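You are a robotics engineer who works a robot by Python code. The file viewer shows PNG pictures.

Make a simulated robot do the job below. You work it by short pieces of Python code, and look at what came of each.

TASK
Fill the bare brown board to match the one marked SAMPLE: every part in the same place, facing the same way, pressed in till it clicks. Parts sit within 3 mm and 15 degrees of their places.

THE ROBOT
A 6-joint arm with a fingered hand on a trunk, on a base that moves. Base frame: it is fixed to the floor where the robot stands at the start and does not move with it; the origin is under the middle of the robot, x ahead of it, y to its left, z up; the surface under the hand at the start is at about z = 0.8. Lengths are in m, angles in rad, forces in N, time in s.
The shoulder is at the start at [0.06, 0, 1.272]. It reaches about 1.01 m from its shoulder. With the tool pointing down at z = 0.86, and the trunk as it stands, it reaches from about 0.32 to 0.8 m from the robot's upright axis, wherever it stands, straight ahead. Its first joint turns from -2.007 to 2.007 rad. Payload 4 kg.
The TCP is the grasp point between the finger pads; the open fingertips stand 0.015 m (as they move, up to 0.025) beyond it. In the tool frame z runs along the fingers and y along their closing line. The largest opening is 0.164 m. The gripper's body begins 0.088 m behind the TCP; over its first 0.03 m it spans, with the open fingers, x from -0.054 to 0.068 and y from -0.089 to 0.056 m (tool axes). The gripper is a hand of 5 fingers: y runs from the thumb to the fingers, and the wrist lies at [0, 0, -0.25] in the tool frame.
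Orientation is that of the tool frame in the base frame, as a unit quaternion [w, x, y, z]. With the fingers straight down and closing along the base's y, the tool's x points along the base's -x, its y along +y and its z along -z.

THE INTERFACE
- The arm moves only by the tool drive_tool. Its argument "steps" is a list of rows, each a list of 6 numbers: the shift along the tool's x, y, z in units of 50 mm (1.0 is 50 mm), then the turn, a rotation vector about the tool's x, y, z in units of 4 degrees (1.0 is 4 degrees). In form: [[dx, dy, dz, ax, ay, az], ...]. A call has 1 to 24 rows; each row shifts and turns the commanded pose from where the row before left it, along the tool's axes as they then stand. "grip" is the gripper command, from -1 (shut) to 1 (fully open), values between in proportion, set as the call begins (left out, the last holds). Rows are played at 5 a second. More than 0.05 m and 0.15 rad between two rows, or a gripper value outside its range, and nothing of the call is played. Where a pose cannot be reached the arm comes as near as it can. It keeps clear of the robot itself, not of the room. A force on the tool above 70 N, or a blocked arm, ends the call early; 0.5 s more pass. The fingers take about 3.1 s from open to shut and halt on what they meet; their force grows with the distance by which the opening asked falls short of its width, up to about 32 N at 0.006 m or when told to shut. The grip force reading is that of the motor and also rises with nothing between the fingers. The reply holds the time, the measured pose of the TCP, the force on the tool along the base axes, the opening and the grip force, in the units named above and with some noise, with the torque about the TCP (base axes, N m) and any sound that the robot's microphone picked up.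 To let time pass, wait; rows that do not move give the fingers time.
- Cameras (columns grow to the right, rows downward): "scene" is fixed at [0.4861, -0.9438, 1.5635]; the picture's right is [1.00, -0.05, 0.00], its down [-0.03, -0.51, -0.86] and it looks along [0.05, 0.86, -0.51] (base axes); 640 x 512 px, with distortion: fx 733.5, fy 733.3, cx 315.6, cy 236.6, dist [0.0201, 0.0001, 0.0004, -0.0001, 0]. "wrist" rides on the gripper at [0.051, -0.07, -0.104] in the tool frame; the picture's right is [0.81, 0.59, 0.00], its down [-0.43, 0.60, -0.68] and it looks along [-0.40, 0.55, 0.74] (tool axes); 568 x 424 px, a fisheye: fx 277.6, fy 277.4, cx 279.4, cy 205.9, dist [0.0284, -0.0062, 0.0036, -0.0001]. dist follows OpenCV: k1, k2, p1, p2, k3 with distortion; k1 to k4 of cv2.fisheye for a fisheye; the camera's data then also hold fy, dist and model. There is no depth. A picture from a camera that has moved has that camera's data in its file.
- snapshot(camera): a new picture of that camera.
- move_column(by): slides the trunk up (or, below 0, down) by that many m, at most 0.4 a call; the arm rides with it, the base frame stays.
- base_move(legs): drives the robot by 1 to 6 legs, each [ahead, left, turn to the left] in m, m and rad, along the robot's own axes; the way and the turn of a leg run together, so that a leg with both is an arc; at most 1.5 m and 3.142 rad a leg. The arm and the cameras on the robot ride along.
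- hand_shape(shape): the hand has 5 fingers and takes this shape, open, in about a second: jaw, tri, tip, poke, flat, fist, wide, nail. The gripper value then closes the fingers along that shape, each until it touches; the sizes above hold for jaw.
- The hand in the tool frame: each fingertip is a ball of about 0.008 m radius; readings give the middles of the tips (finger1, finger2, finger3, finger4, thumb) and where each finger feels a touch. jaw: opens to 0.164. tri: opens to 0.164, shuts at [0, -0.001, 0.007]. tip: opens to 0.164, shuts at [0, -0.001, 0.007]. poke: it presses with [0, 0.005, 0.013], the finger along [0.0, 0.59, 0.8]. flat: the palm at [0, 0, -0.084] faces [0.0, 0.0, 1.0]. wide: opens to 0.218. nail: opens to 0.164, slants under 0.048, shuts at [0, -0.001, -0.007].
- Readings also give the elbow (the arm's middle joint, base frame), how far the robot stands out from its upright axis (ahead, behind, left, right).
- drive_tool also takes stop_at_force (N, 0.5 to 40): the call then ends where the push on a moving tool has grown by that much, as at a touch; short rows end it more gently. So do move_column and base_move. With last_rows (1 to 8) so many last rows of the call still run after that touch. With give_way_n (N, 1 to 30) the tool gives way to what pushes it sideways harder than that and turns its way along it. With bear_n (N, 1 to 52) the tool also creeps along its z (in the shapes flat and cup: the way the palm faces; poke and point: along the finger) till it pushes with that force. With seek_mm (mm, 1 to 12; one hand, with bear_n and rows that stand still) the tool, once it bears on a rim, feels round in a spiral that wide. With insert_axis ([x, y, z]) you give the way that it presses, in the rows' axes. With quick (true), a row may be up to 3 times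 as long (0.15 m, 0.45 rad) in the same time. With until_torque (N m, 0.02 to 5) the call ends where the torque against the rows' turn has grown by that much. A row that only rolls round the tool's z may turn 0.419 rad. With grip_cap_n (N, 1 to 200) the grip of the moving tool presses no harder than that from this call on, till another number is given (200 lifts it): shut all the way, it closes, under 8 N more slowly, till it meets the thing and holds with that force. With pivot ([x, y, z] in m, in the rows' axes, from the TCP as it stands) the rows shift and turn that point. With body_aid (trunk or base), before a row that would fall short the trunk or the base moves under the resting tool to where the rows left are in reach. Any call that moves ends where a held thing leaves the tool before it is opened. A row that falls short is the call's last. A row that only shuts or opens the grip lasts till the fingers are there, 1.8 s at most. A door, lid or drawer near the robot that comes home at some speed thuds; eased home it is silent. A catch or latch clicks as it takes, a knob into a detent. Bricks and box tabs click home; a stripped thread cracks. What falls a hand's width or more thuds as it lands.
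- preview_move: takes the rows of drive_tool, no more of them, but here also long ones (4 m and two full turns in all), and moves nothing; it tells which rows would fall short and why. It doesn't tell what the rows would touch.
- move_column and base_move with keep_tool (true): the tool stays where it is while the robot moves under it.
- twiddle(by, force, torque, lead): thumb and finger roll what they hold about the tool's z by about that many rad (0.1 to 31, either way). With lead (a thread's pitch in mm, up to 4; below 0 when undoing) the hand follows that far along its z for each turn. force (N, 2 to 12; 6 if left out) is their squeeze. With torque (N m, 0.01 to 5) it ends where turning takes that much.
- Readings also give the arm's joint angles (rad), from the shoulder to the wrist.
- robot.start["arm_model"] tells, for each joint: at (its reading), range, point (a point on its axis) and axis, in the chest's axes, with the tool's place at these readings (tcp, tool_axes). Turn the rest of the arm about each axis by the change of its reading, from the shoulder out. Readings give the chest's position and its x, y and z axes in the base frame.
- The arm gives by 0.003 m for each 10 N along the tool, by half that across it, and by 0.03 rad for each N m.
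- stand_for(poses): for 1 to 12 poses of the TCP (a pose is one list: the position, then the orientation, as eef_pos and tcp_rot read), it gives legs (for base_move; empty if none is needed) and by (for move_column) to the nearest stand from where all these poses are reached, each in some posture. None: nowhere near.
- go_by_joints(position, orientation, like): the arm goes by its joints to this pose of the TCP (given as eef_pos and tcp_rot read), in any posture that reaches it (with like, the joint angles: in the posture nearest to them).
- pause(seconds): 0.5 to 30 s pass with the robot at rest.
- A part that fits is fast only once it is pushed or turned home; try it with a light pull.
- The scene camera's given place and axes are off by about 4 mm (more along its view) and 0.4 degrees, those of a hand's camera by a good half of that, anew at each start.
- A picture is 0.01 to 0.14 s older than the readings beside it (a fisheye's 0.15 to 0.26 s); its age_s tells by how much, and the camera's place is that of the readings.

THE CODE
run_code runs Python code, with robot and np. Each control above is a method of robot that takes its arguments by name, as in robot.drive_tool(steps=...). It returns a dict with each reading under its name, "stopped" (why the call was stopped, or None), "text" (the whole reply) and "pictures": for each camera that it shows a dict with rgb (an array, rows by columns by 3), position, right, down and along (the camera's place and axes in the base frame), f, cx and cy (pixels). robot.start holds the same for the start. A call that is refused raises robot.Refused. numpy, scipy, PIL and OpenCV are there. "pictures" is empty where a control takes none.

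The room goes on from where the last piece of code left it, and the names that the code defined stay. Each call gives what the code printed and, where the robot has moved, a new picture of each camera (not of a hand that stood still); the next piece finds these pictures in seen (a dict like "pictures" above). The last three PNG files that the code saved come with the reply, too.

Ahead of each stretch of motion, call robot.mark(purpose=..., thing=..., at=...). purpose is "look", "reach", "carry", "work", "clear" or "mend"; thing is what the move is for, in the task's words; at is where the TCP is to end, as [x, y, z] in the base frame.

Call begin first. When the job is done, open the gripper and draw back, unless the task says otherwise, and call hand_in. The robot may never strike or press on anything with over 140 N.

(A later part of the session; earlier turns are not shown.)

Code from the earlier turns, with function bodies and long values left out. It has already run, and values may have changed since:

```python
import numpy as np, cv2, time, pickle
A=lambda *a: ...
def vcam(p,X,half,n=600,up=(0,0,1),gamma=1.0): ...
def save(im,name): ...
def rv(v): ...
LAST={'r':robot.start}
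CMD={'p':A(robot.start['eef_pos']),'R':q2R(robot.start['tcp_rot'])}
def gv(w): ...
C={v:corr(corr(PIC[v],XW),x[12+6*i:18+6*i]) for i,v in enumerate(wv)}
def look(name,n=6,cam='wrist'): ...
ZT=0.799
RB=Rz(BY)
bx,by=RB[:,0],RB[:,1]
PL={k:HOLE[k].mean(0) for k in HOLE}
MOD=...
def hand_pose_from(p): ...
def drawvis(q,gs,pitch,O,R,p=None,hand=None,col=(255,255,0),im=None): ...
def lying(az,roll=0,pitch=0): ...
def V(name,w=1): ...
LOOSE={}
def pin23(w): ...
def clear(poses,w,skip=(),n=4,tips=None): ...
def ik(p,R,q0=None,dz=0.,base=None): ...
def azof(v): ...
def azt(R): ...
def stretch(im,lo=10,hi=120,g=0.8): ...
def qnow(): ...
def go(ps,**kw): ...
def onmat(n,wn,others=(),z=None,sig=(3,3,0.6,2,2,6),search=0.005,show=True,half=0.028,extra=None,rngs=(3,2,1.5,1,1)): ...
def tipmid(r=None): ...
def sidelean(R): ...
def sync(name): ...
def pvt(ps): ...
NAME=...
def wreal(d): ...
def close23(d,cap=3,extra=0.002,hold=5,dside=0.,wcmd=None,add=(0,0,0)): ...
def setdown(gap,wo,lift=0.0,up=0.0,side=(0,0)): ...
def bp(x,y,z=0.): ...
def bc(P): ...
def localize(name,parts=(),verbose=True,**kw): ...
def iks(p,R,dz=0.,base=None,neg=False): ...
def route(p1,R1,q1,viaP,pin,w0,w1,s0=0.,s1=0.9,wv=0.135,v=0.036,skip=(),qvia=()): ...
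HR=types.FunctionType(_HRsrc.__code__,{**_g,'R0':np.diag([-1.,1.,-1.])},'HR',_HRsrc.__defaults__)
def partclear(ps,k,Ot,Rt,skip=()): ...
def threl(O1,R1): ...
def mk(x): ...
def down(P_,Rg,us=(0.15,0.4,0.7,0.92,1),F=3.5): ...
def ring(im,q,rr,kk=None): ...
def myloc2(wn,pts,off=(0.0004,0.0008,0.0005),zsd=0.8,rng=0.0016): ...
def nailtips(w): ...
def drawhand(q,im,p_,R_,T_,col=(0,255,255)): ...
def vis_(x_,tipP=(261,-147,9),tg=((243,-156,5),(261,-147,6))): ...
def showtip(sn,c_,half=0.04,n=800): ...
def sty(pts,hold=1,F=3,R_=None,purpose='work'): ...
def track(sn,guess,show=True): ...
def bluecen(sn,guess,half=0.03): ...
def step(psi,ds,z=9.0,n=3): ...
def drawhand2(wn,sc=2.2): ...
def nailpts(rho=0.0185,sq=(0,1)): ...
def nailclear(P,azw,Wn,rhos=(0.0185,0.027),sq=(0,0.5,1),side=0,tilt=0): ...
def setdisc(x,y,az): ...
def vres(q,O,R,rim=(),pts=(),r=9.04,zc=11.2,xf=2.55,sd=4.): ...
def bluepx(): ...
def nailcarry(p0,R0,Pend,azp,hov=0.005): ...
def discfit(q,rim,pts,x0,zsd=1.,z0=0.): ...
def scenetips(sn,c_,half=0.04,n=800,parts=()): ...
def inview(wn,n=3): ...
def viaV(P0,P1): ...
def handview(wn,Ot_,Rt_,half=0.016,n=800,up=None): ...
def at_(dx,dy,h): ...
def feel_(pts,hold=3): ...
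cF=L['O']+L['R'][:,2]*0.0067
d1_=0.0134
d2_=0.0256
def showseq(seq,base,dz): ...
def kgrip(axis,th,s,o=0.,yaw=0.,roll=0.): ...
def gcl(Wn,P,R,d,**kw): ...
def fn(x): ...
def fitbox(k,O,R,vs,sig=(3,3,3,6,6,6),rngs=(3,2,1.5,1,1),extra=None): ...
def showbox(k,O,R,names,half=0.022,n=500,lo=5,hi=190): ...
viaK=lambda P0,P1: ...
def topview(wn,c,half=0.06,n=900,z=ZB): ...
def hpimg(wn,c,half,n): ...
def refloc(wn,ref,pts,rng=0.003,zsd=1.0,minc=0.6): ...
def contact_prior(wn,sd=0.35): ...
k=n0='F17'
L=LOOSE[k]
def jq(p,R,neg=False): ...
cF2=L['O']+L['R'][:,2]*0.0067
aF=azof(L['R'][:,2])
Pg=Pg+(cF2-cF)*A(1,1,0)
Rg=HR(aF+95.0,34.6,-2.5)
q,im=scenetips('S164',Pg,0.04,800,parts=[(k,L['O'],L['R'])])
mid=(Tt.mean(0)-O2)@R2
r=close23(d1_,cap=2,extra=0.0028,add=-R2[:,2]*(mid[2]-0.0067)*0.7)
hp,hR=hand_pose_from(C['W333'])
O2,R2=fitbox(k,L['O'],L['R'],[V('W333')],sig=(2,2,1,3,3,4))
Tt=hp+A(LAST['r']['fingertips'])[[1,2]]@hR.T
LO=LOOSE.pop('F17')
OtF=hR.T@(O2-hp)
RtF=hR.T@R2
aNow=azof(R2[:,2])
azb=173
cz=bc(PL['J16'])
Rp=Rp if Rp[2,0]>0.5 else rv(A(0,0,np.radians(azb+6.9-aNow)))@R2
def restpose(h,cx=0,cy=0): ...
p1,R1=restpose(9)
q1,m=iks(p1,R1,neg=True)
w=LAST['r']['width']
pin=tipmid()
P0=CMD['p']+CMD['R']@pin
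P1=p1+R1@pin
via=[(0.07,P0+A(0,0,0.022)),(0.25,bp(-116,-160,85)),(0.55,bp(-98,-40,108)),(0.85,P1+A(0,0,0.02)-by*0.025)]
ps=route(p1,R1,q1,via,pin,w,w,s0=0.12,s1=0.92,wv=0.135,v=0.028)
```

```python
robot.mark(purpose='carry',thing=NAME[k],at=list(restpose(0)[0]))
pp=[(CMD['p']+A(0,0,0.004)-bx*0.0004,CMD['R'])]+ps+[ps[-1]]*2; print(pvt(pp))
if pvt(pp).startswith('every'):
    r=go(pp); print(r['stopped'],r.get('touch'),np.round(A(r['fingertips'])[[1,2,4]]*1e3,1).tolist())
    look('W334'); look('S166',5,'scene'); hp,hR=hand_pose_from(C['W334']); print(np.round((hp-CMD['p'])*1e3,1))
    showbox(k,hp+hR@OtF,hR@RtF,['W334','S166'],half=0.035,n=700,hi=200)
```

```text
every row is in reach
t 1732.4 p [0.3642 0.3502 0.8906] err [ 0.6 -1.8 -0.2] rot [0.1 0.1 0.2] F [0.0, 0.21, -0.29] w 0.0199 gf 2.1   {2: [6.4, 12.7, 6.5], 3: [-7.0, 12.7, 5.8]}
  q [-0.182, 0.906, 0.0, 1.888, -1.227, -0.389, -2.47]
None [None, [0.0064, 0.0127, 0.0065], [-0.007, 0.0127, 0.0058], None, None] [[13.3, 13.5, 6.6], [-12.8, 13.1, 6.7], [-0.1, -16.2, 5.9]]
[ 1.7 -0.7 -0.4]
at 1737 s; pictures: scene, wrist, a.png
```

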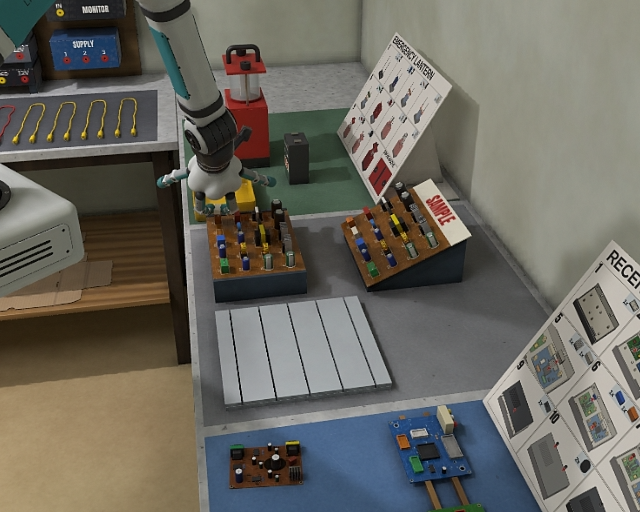

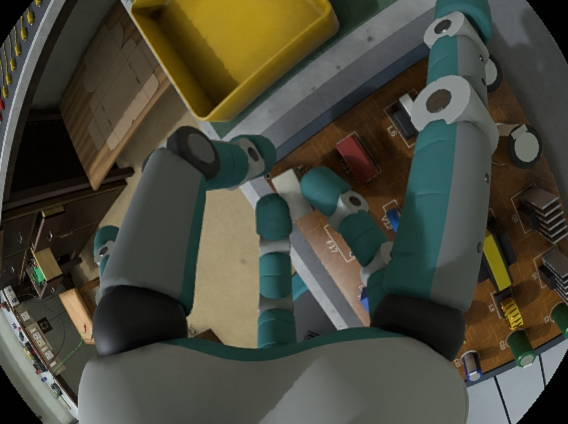

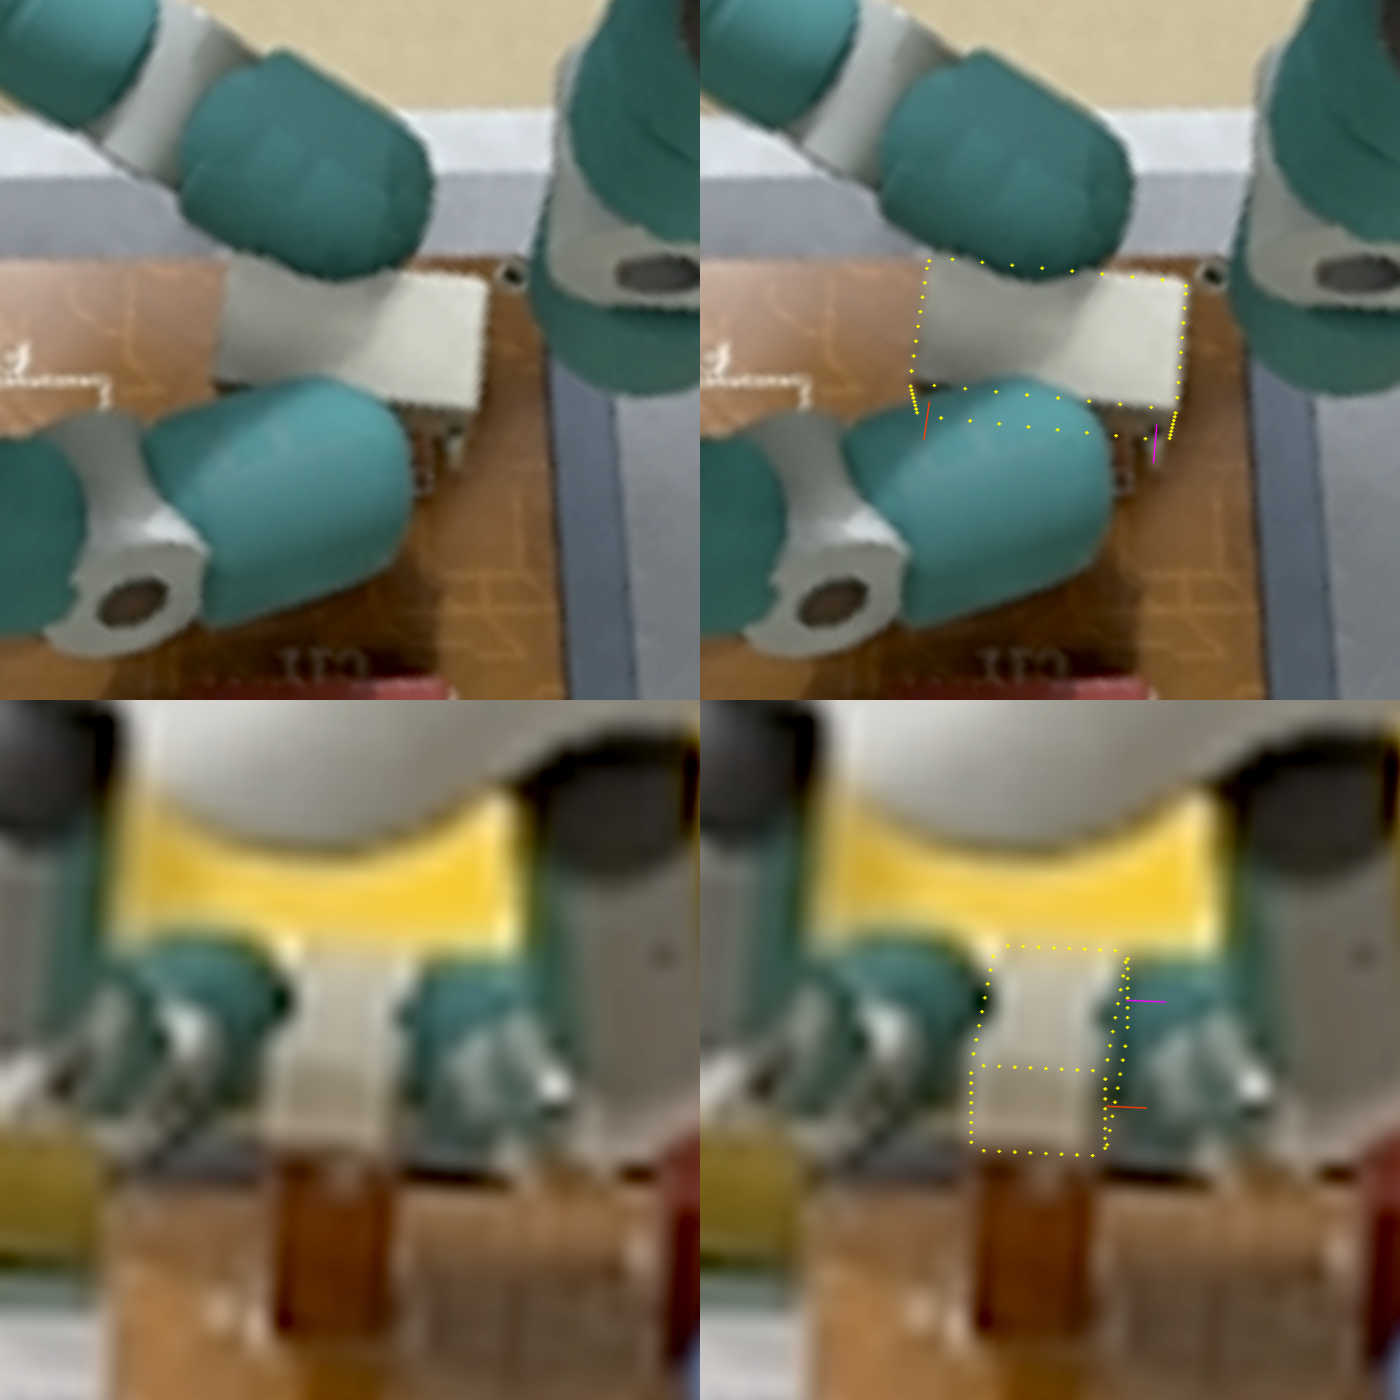

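```python
try: print(localize('W334'))
except Exception as e: print('loc',e)
hp,hR=hand_pose_from(C['W334']); print(np.round(RB.T@(hp-CMD['p'])*1e3,1))
O2,R2=fitbox(k,hp+hR@OtF,hR@RtF,[V('W334'),V('S166')],sig=(1.5,1.5,1.5,3,3,3)); c_=O2+R2[:,2]*0.0067; print(bc(c_),np.round(RB.T@R2,2),cz)
q=vcam(C['W334'],PL['J16']+A(0,0,0.01),0.05,900); q['rgb']=stretch(q['rgb'],5,200,0.75); im=drawvis(q,MOD['J16']['g'],MOD['J16']['pitch'],PL['J16'],RB); im=drawvis(q,MOD['C11']['g'],MOD['C11']['pitch'],PL['C11'],RB,im=im)
q2=vcam(C['S166'],PL['J16']+A(0,0,0.015),0.035,900); im2=drawvis(q2,MOD['J16']['g'],MOD['J16']['pitch'],PL['J16'],RB); im2=drawvis(q2,MOD[k]['g'],MOD[k]['pitch'],O2,R2,im=im2)
save(np.concatenate([im,im2],1),'a.png')
```

```text
localize: too few
False
[ 1.6 -0.9 -0.4]
fit [-0.51  0.11  0.33  0.7   2.53 -0.69] sd [0.21 0.12 0.33 1.35 1.83 0.82] n [44, 55]
[-77.   92.5  75.1] [[ 0.04  0.13 -0.99]
 [-0.02  0.99  0.13]
 [ 1.    0.01  0.05]] [-78.1  93.2  45.5]
at 1737 s; pictures: a.png
```

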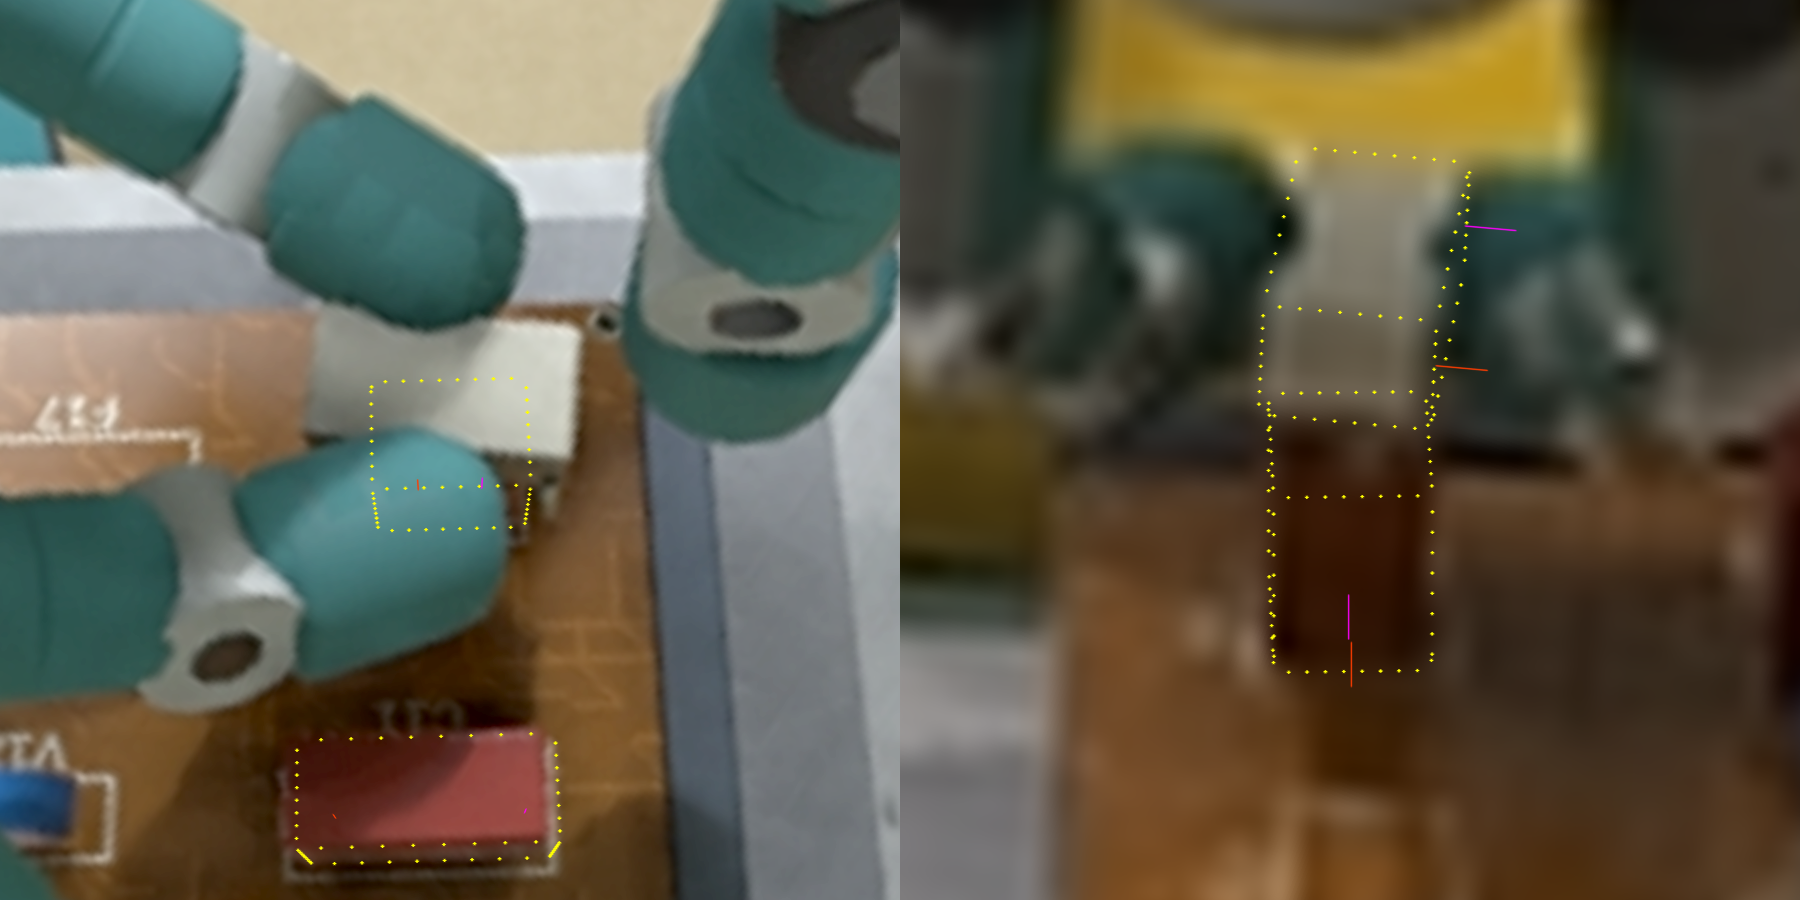

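```python
wo1=wreal(d1_+0.007)
r=setdown(0.0086,wo1,lift=0.0005,up=0.0,side=(-0.9,0)); print(r.get('heard'),r.get('touch'))
look('W335'); look('S167',6,'scene'); hp,hR=hand_pose_from(C['W335']); print(np.round(RB.T@(hp-CMD['p'])*1e3,1))
Rl=rv(A(0,0,np.radians(azof(R2[:,2])-azb-6.9)))@Rp; O0=bp(-78,93,66.4)-Rl[:,2]*0.0067
O2,R2=fitbox(k,O0,Rl,[V('W335'),V('S167')],sig=(2,2,0.7,2,2,4)); c_=O2+R2[:,2]*0.0067; print(bc(c_),azof(R2[:,2]),np.round(RB.T@R2,2))
showbox(k,O2,R2,['W335','S167'],half=0.03,n=650,hi=200)
```

```text
t 1740.2 p [0.3638 0.3499 0.884 ] err [ 1.1 -2.   1.6] rot [0.1 0.1 0.2] F [1.0, 0.0, 0.5] w 0.0199 gf 1.8   {2: [7.3, 13.3, 7.1], 3: [-7.3, 13.4, 6.0]}
t 1741.4 p [0.3615 0.3587 0.8887] err [-1.2 -0.7  0.7] rot [0.1 0.1 0.2] F [-0.8, -0.6, -0.3] w 0.0416 gf 0.0   
  tips [[16.9, 22.9, 6.0], [-17.0, 22.0, 6.2], [-0.9, -28.8, 7.5]]
None None
[0.3 0.1 0.5]
fit [-1.64  0.7   0.62  0.73 -1.2   1.64] sd [0.16 0.07 0.3  0.84 1.28 0.58] n [69, 72]
[-79.5  93.9  67. ] -179.05246945774437 [[-0.02  0.1  -0.99]
 [-0.01  0.99  0.1 ]
 [ 1.    0.01 -0.02]]
at 1741 s; pictures: scene, wrist, a.png
```

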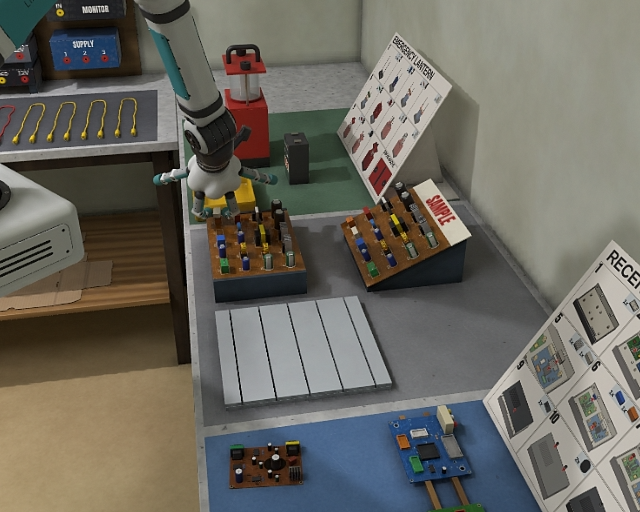

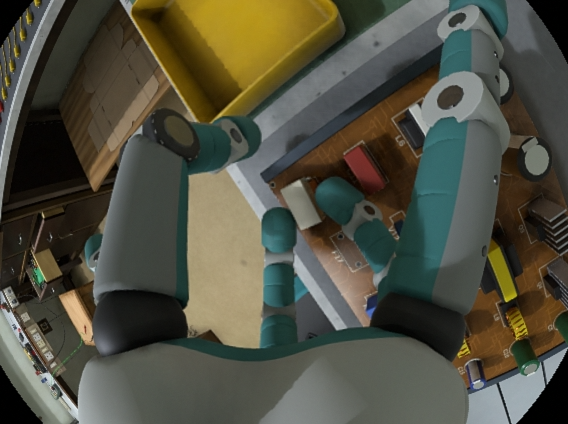

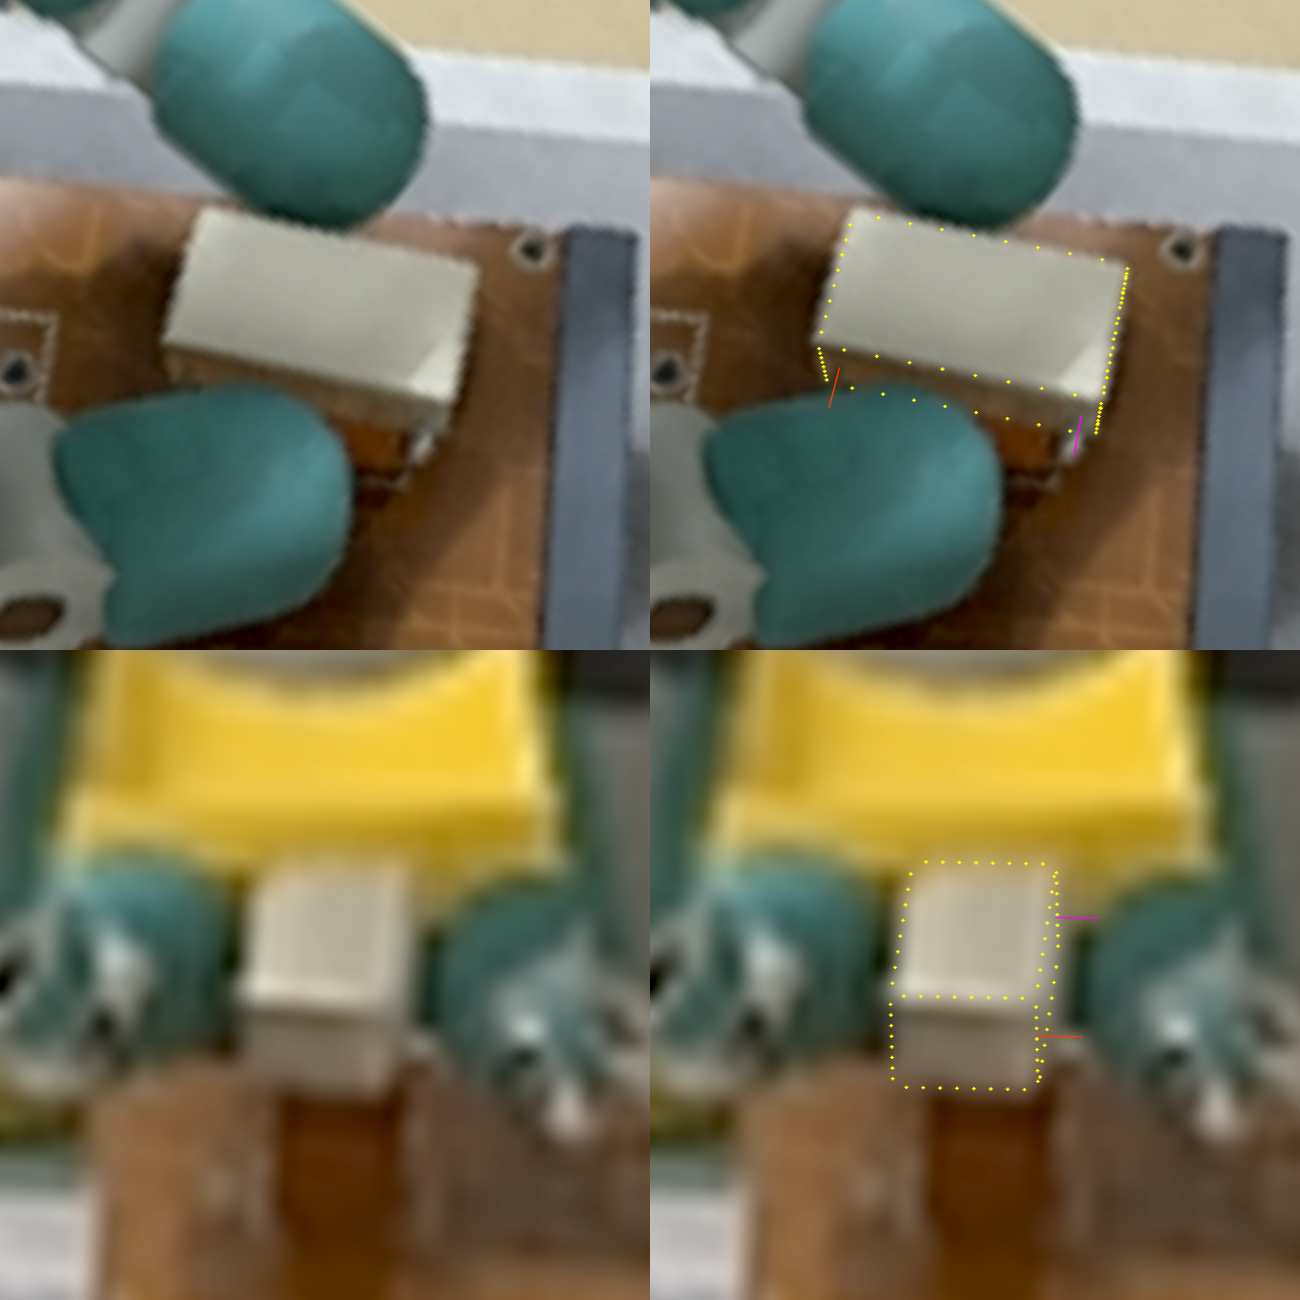

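```python
LOOSE['F17']=dict(LO); L=LOOSE['F17']; L.update(O=O2,R=R2); aS=azof(R2[:,2])
wo2=wreal(d2_+0.0085); pin=pin23(wo2); tA=51
PgA=O2+R2[:,2]*0.0100; PgA[2]=ZT+0.0668; RgA=HR(aS,tA,0)
p1=PgA+A(0,0,0.020)-RgA@pin; q1,m=iks(p1,RgA); print(np.round(q1,2),m,np.round(qnow(),2),wo2)
print(clear([(PgA-RgA@pin,RgA)],wo2,n=4))
P0=CMD['p']+CMD['R']@pin; print(bc(P0))
ps=route(p1,RgA,q1,[(0.2,P0+A(0,0,0.02)),(0.6,PgA+A(0,0,0.03))],pin,LAST['r']['width'],wo2,s0=0.14,s1=0.97,wv=0.135,v=0.02)
if ps:
    qq=qnow()
    for p_,R_ in ps:
        qq=ik(p_,R_,qq)[0]; print(np.round(qq[3:],2),np.round(bc(p_+R_@pin)),np.round(azt(R_)),round(sidelean(R_)),clear([(p_,R_)],wo2,n=2))
```

```text
[-0.64  1.04  0.    1.67 -1.37  0.9  -0.56] 0.5154110463029002 [-0.2   0.92  0.    1.86 -1.23 -0.38 -2.45] 0.0644695474651242
[(2.8, 'F17', 'f3.0', 0), (7.2, 'bJ16', 'f2.0', 0), (13.3, 'board', 'f2.0', 0), (27.1, 'bin', 'f3.2', 0)]
[-80.7  84.8  64.9]
  crossing band -0.25 0.5 4
16 rows every row is in reach [(5.5, 'F17', 'f2.0', 0), (9.4, 'bJ16', 'f2.n', 0), (10.0, 'bC11', 'f2.0', 0), (16.6, 'bV12', 'f2.1', 0)]
[ 1.87 -1.23 -0.38 -2.45] [-81.  85.  72.] [-89.  34.] -2 [(5.9, 'bC11', 'f2.0', 0), (8.8, 'F17', 'f2.0', 0)]
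[ 1.89 -1.24 -0.34 -2.39] [-81.  85.  83.] [-91.  33.] -2 [(11.7, 'F17', 'f2.0', 0), (14.0, 'bC11', 'f2.0', 0)]
[ 1.88 -1.25 -0.23 -2.23] [-81.  85.  87.] [-98.  30.] -2 [(13.6, 'F17', 'f2.0', 0), (17.5, 'bC11', 'f2.0', 0)]
[ 1.87 -1.28 -0.13 -2.06] [-81.  86.  90.] [-106.   27.] -1 [(15.0, 'F17', 'f2.n', 0), (20.8, 'bC11', 'f2.n', 0)]
[ 1.85 -1.39 -0.03 -1.81] [-82.  88.  92.] [-113.   26.] 0 [(16.2, 'F17', 'f2.n', 0), (24.1, 'bC11', 'f2.n', 0)]
[ 1.84 -1.24  0.07 -1.83] [-82.  91.  94.] [-120.   25.] 2 [(17.3, 'F17', 'f2.n', 0), (26.7, 'bJ16', 'f2.n', 0)]
[ 1.82 -1.27  0.17 -1.66] [-82.  93.  96.] [-127.   26.] 3 [(17.4, 'F17', 'f3.n', 0), (27.9, 'bJ16', 'f3.n', 0)]
[ 1.81 -1.29  0.26 -1.51] [-83.  94.  97.] [-134.   27.] 5 [(17.0, 'F17', 'f3.n', 0), (28.3, 'bJ16', 'f3.n', 0)]
[ 1.79 -1.3   0.35 -1.37] [-83.  94.  97.] [-142.   28.] 6 [(16.1, 'F17', 'f3.n', 0), (27.9, 'bJ16', 'f3.n', 0)]
[ 1.78 -1.32  0.45 -1.24] [-83.  94.  96.] [-149.   31.] 7 [(15.2, 'F17', 'f3.n', 0), (27.3, 'bJ16', 'f3.n', 0)]
[ 1.76 -1.33  0.54 -1.1 ] [-83.  94.  96.] [-155.   34.] 7 [(14.5, 'F17', 'f3.n', 0), (26.7, 'bJ16', 'f3.n', 0)]
[ 1.74 -1.34  0.63 -0.96] [-83.  94.  95.] [-162.   38.] 6 [(14.0, 'F17', 'f3.n', 0), (26.2, 'bJ16', 'f3.n', 0)]
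[ 1.72 -1.35  0.72 -0.83] [-83.  94.  93.] [-168.   42.] 5 [(13.4, 'F17', 'f3.n', 0), (25.4, 'bJ16', 'f3.n', 0)]
[ 1.7  -1.36  0.81 -0.69] [-83.  94.  91.] [-174.   47.] 3 [(12.6, 'F17', 'f3.n', 0), (24.6, 'bJ16', 'f3.n', 0)]
[ 1.68 -1.37  0.88 -0.59] [-83.  94.  89.] [-178.   50.] 1 [(11.9, 'F17', 'f3.n', 0), (23.5, 'bJ16', 'f2.0', 0)]
[ 1.67 -1.37  0.9  -0.56] [-83.  94.  87.] [-179.   51.] 0 [(10.5, 'F17', 'f3.0', 0), (21.4, 'bJ16', 'f2.0', 0)]
at 1741 s; pictures: scene, wrist
```

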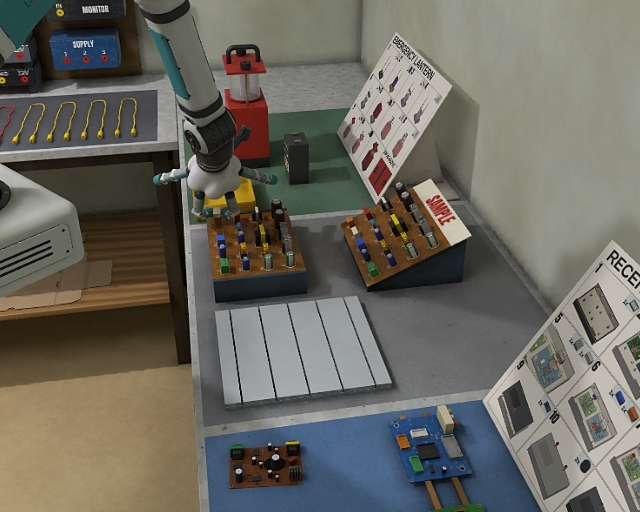

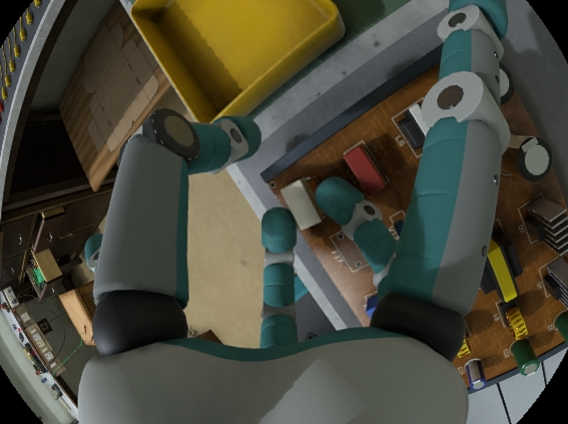

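```python
robot.mark(purpose='reach',thing=NAME[k],at=list(PgA-RgA@pin))
r=go(ps+[ps[-1]]*2,grip=gv(wo2)); print(r['stopped'],r.get('heard'),np.round(A(r['fingertips'])[[1,2,4]]*1e3,1).tolist())
look('W336'); look('S168',5,'scene')
ptsF=[(-53,3.5,3,6.5),(-20,-1,3.5,6),(-78,62.5,7.5,4),(-88,50,3,6),(-16,17,3,4),(-9,49,3,4),(-90,4,3,6)]
hp,hR=refloc('W336','W319',ptsF,rng=0.004)
O3,R3=fitbox(k,L['O'],L['R'],[V('W336')],sig=(2,2,0.5,1,1,3)); print(bc(O3+R3[:,2]*0.0067),azof(R3[:,2])); showbox(k,O3,R3,['W336','S168'],half=0.03,n=650,hi=200)
```

```text
t 1745.1 p [0.3741 0.3437 0.9164] err [-0.1 -2.1  0.9] rot [ 0.1 -0.1  0.4] F [0.23, -0.31, -0.34] w 0.0644 gf 0.0   
  q [-0.642, 1.031, 0.0, 1.681, -1.388, 0.895, -0.548]
None None [[23.0, 32.0, 6.4], [-23.7, 33.2, 6.2], [0.2, -40.5, 6.5]]
[(0.89, [-3.2, 0.8]), (0.86, [-3.7, 0.9]), (0.71, [-2.9, -0.2]), (0.89, [-2.8, -0.0]), (0.92, [-3.8, 0.5]), (0.91, [-3.9, 0.2]), (0.3, [-4.0, -0.3])]
camera shift [2.62 0.14 2.14] res [ 0.22 -0.05  0.15 -0.22 -0.18  0.25 -0.11  0.19 -0.1  -0.13 -0.05 -0.19]
[(0.9, [0.0, 0.2]), (0.86, [-0.1, 0.2]), (0.72, [0.1, -0.2]), (0.89, [-0.0, -0.1]), (0.91, [-0.1, 0.1]), (0.91, [-0.2, 0.1]), (0.32, [-1.4, -0.9])]
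camera shift [-0.14 -0.02  0.54] res [ 0.11 -0.04  0.09 -0.04 -0.14  0.18 -0.16 -0.02  0.04  0.01  0.08 -0.14]
hand-cmd [1.3 0.4 2.4]
fit [-0.06  0.56  0.   -0.07 -0.03 -3.13] sd [0.15 0.25 0.49 0.98 0.89 0.71] n [44]
[-79.5  94.5  67. ] 177.8205849661372
at 1745 s; pictures: scene, wrist, a.png
```

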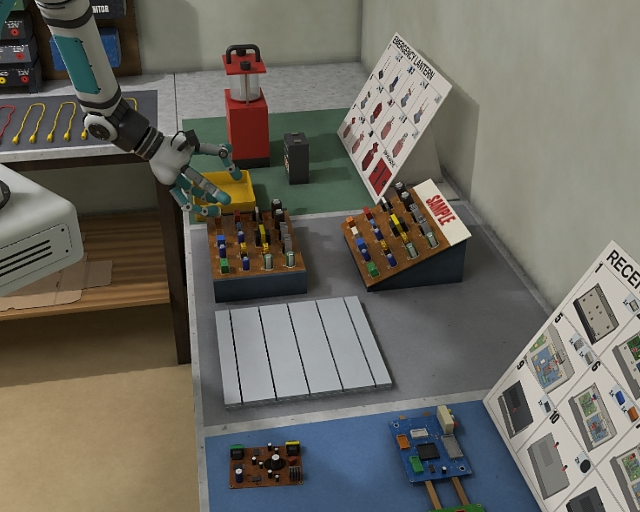

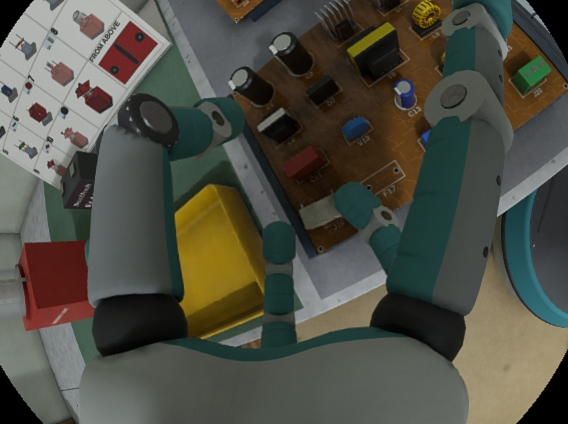

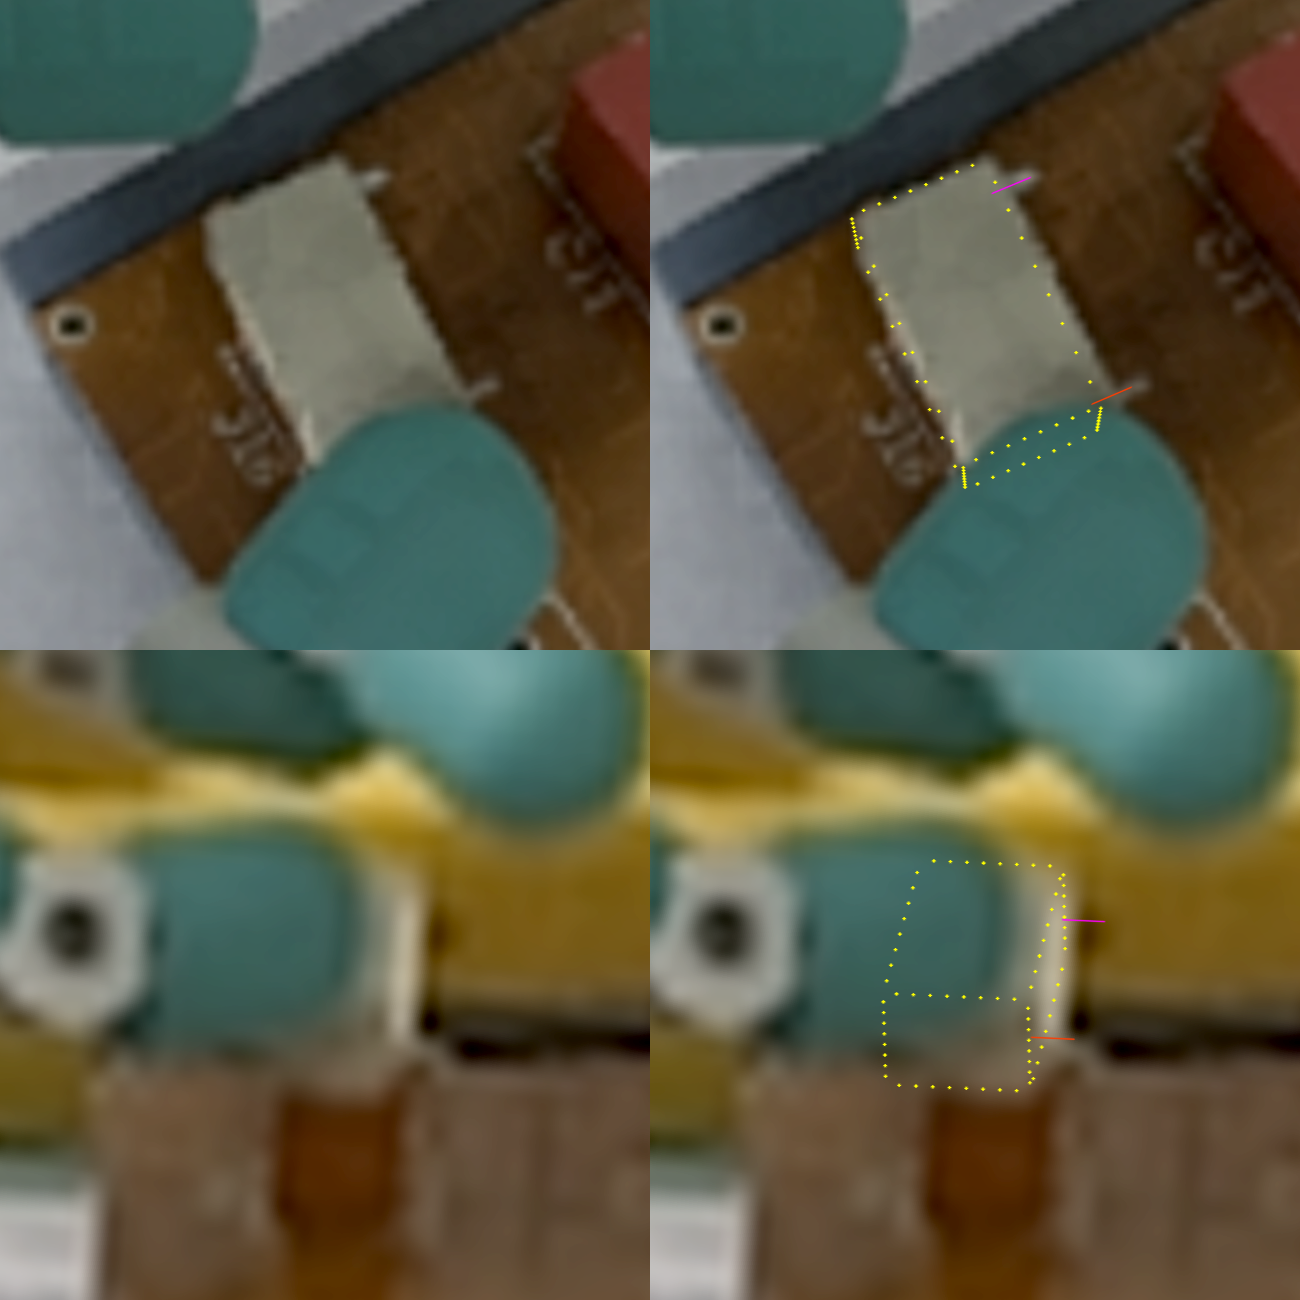

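```python
sync('W336')
Rr=rv(A(0,0,np.radians(180.4-azof(R3[:,2]))))@R3; cS=bp(-78.9,94.3,66.7); L.update(O=cS-Rr[:,2]*0.0067,R=Rr)
PgA=L['O']+Rr[:,2]*0.0100; PgA[2]=ZT+0.0666; RgA=HR(180.4,tA,0); pin=tipmid()
print(clear([(PgA-RgA@pin,RgA)],LAST['r']['width'],n=3,tips=A(LAST['r']['fingertips'])))
r=down(PgA,RgA,us=(0.25,0.6,0.88,1),F=3)
look('W337'); look('S169',5,'scene'); hp,hR=refloc('W337','W319',ptsF,rng=0.004)
showbox(k,L['O'],L['R'],['W337','S169'],half=0.03,n=750,hi=200)
Tt=hp+A(LAST['r']['fingertips'])[[1,2]]@hR.T; print('tips in part',np.round((Tt-L['O'])@L['R']*1e3,1).tolist())
```

```text
[(2.5, 'F17', 'f3.0', 0), (6.6, 'bJ16', 'f2.0', 0), (12.7, 'board', 'f3.0', 0)]
t 1746.7 p [0.3747 0.3446 0.8923] err [-0.7 -1.2 -2.6] rot [ 0.1 -0.1  0.4] F [0.12, -0.2, 0.2] w 0.0644 gf 0.1   
None None
[(0.91, [-1.1, 0.9]), (0.87, [-1.4, 0.9]), (0.65, [-0.9, -0.2]), (0.91, [-0.8, 0.2]), (0.92, [-1.6, 0.7]), (0.92, [-1.6, 0.4]), (0.26, [1.5, 3.6])]
camera shift [ 0.58 -0.23  1.72] res [ 0.23 -0.1   0.2  -0.03 -0.48  0.27 -0.11  0.03  0.04 -0.18  0.13 -0.13]
[(0.91, [0.0, 0.1]), (0.87, [0.1, 0.2]), (0.66, [-0.0, -0.3]), (0.91, [-0.0, -0.1]), (0.92, [-0.1, 0.1]), (0.91, [0.0, 0.1]), (0.25, [2.3, 2.8])]
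camera shift [-0.12  0.01  0.32] res [ 0.04 -0.05  0.3   0.04 -0.38  0.14 -0.16 -0.05  0.04 -0.1   0.2  -0.04]
hand-cmd [ 0.9  0.8 -0.8]
tips in part [[-0.3, -22.7, 8.5], [-1.6, 24.0, 9.8]]
at 1747 s; pictures: scene, wrist, a.png
```

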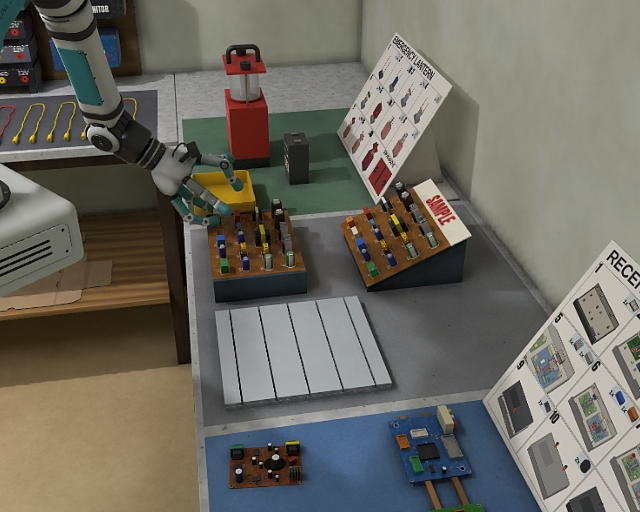

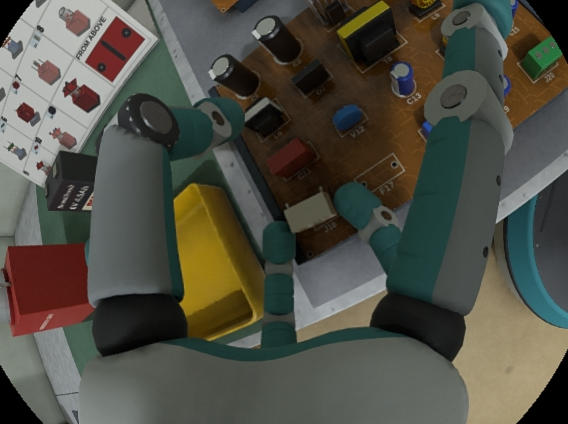

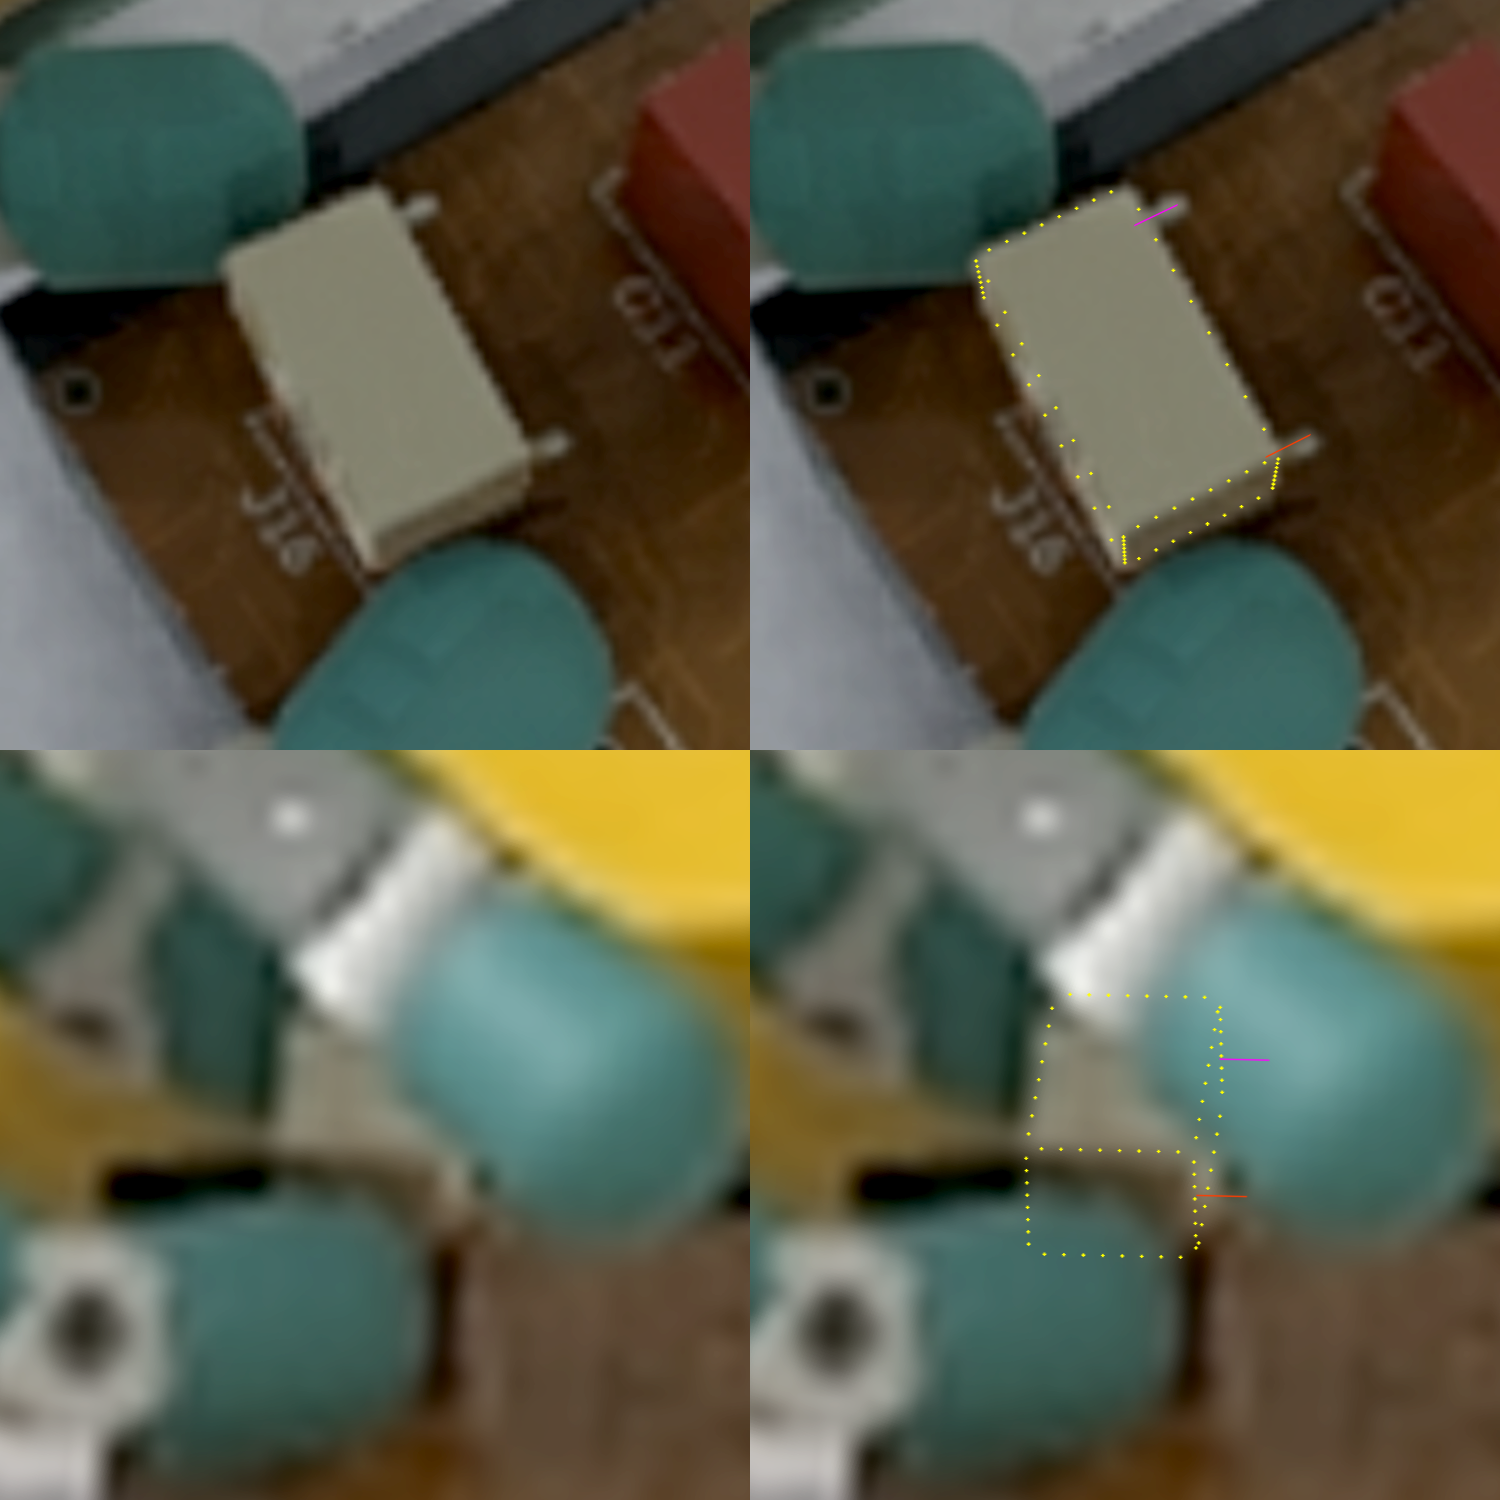

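```python
Rr=L['R']; r=close23(d2_,cap=3,extra=0.002,add=Rr[:,0]*0.0012+Rr[:,2]*0.0008-Rr[:,1]*0.0006); print(r.get('touch'),r.get('heard'))
look('W338'); look('S170',5,'scene'); hp,hR=refloc('W338','W319',ptsF[:6],rng=0.004)
O3,R3=fitbox(k,L['O']+A(0,0,0.002)+bx*0.001,L['R'],[V('W338')],sig=(2,2,2,5,5,4),extra=contact_prior('W338')); print(bc(O3+R3[:,2]*0.0067),np.round(RB.T@R3,2))
showbox(k,O3,R3,['W338','S170'],half=0.026,n=750,hi=200)
Tt=hp+A(LAST['r']['fingertips'])[[1,2]]@hR.T; print('tips in part',np.round((Tt-O3)@R3*1e3,1).tolist())
```

```text
t 1748.6 p [0.3679 0.3434 0.8883] err [-1.9 -1.8 -1.9] rot [ 0.  -0.1 -0. ] F [-0.4, -0.5, 0.6] w 0.0445 gf 3.1   {2: [13.0, 24.1, 6.4], 3: [-12.1, 24.1, 5.4]}
  tips [[18.0, 24.8, 6.4], [-19.7, 23.8, 6.2], [-0.5, -26.1, 4.6]]
[None, [0.013, 0.0241, 0.0064], [-0.0121, 0.0241, 0.0054], None, None] None
[(0.93, [-2.6, 0.5]), (0.85, [-2.8, 0.6]), (0.86, [-2.4, -0.3]), (0.9, [-2.3, -0.1]), (0.94, [-3.1, 0.4]), (0.88, [-3.2, 0.1])]
camera shift [2.01 0.21 1.57] res [ 0.1  -0.02  0.27  0.04 -0.25  0.16 -0.14  0.09 -0.   -0.19 -0.01 -0.23]
[(0.94, [0.0, 0.1]), (0.85, [0.1, 0.1]), (0.86, [-0.0, -0.2]), (0.9, [-0.0, -0.1]), (0.94, [-0.1, 0.1]), (0.88, [-0.2, 0.1])]
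camera shift [-0.11  0.01  0.32] res [ 0.06 -0.01  0.2   0.15 -0.23  0.09 -0.15 -0.    0.06 -0.07  0.07 -0.2 ]
hand-cmd [ 0.1  0.6 -0.7]
fit [-2.09  0.08 -0.24  0.22  2.3  -0.87] sd [0.16 0.28 0.73 1.19 1.36 0.53] n [69]
[-80.   94.6  68.5] [[ 0.02  0.13 -0.99]
 [-0.02  0.99  0.13]
 [ 1.    0.02  0.02]]
tips in part [[-1.1, -18.7, 9.1], [-0.8, 19.1, 9.2]]
at 1753 s; pictures: scene, wrist, a.png
```

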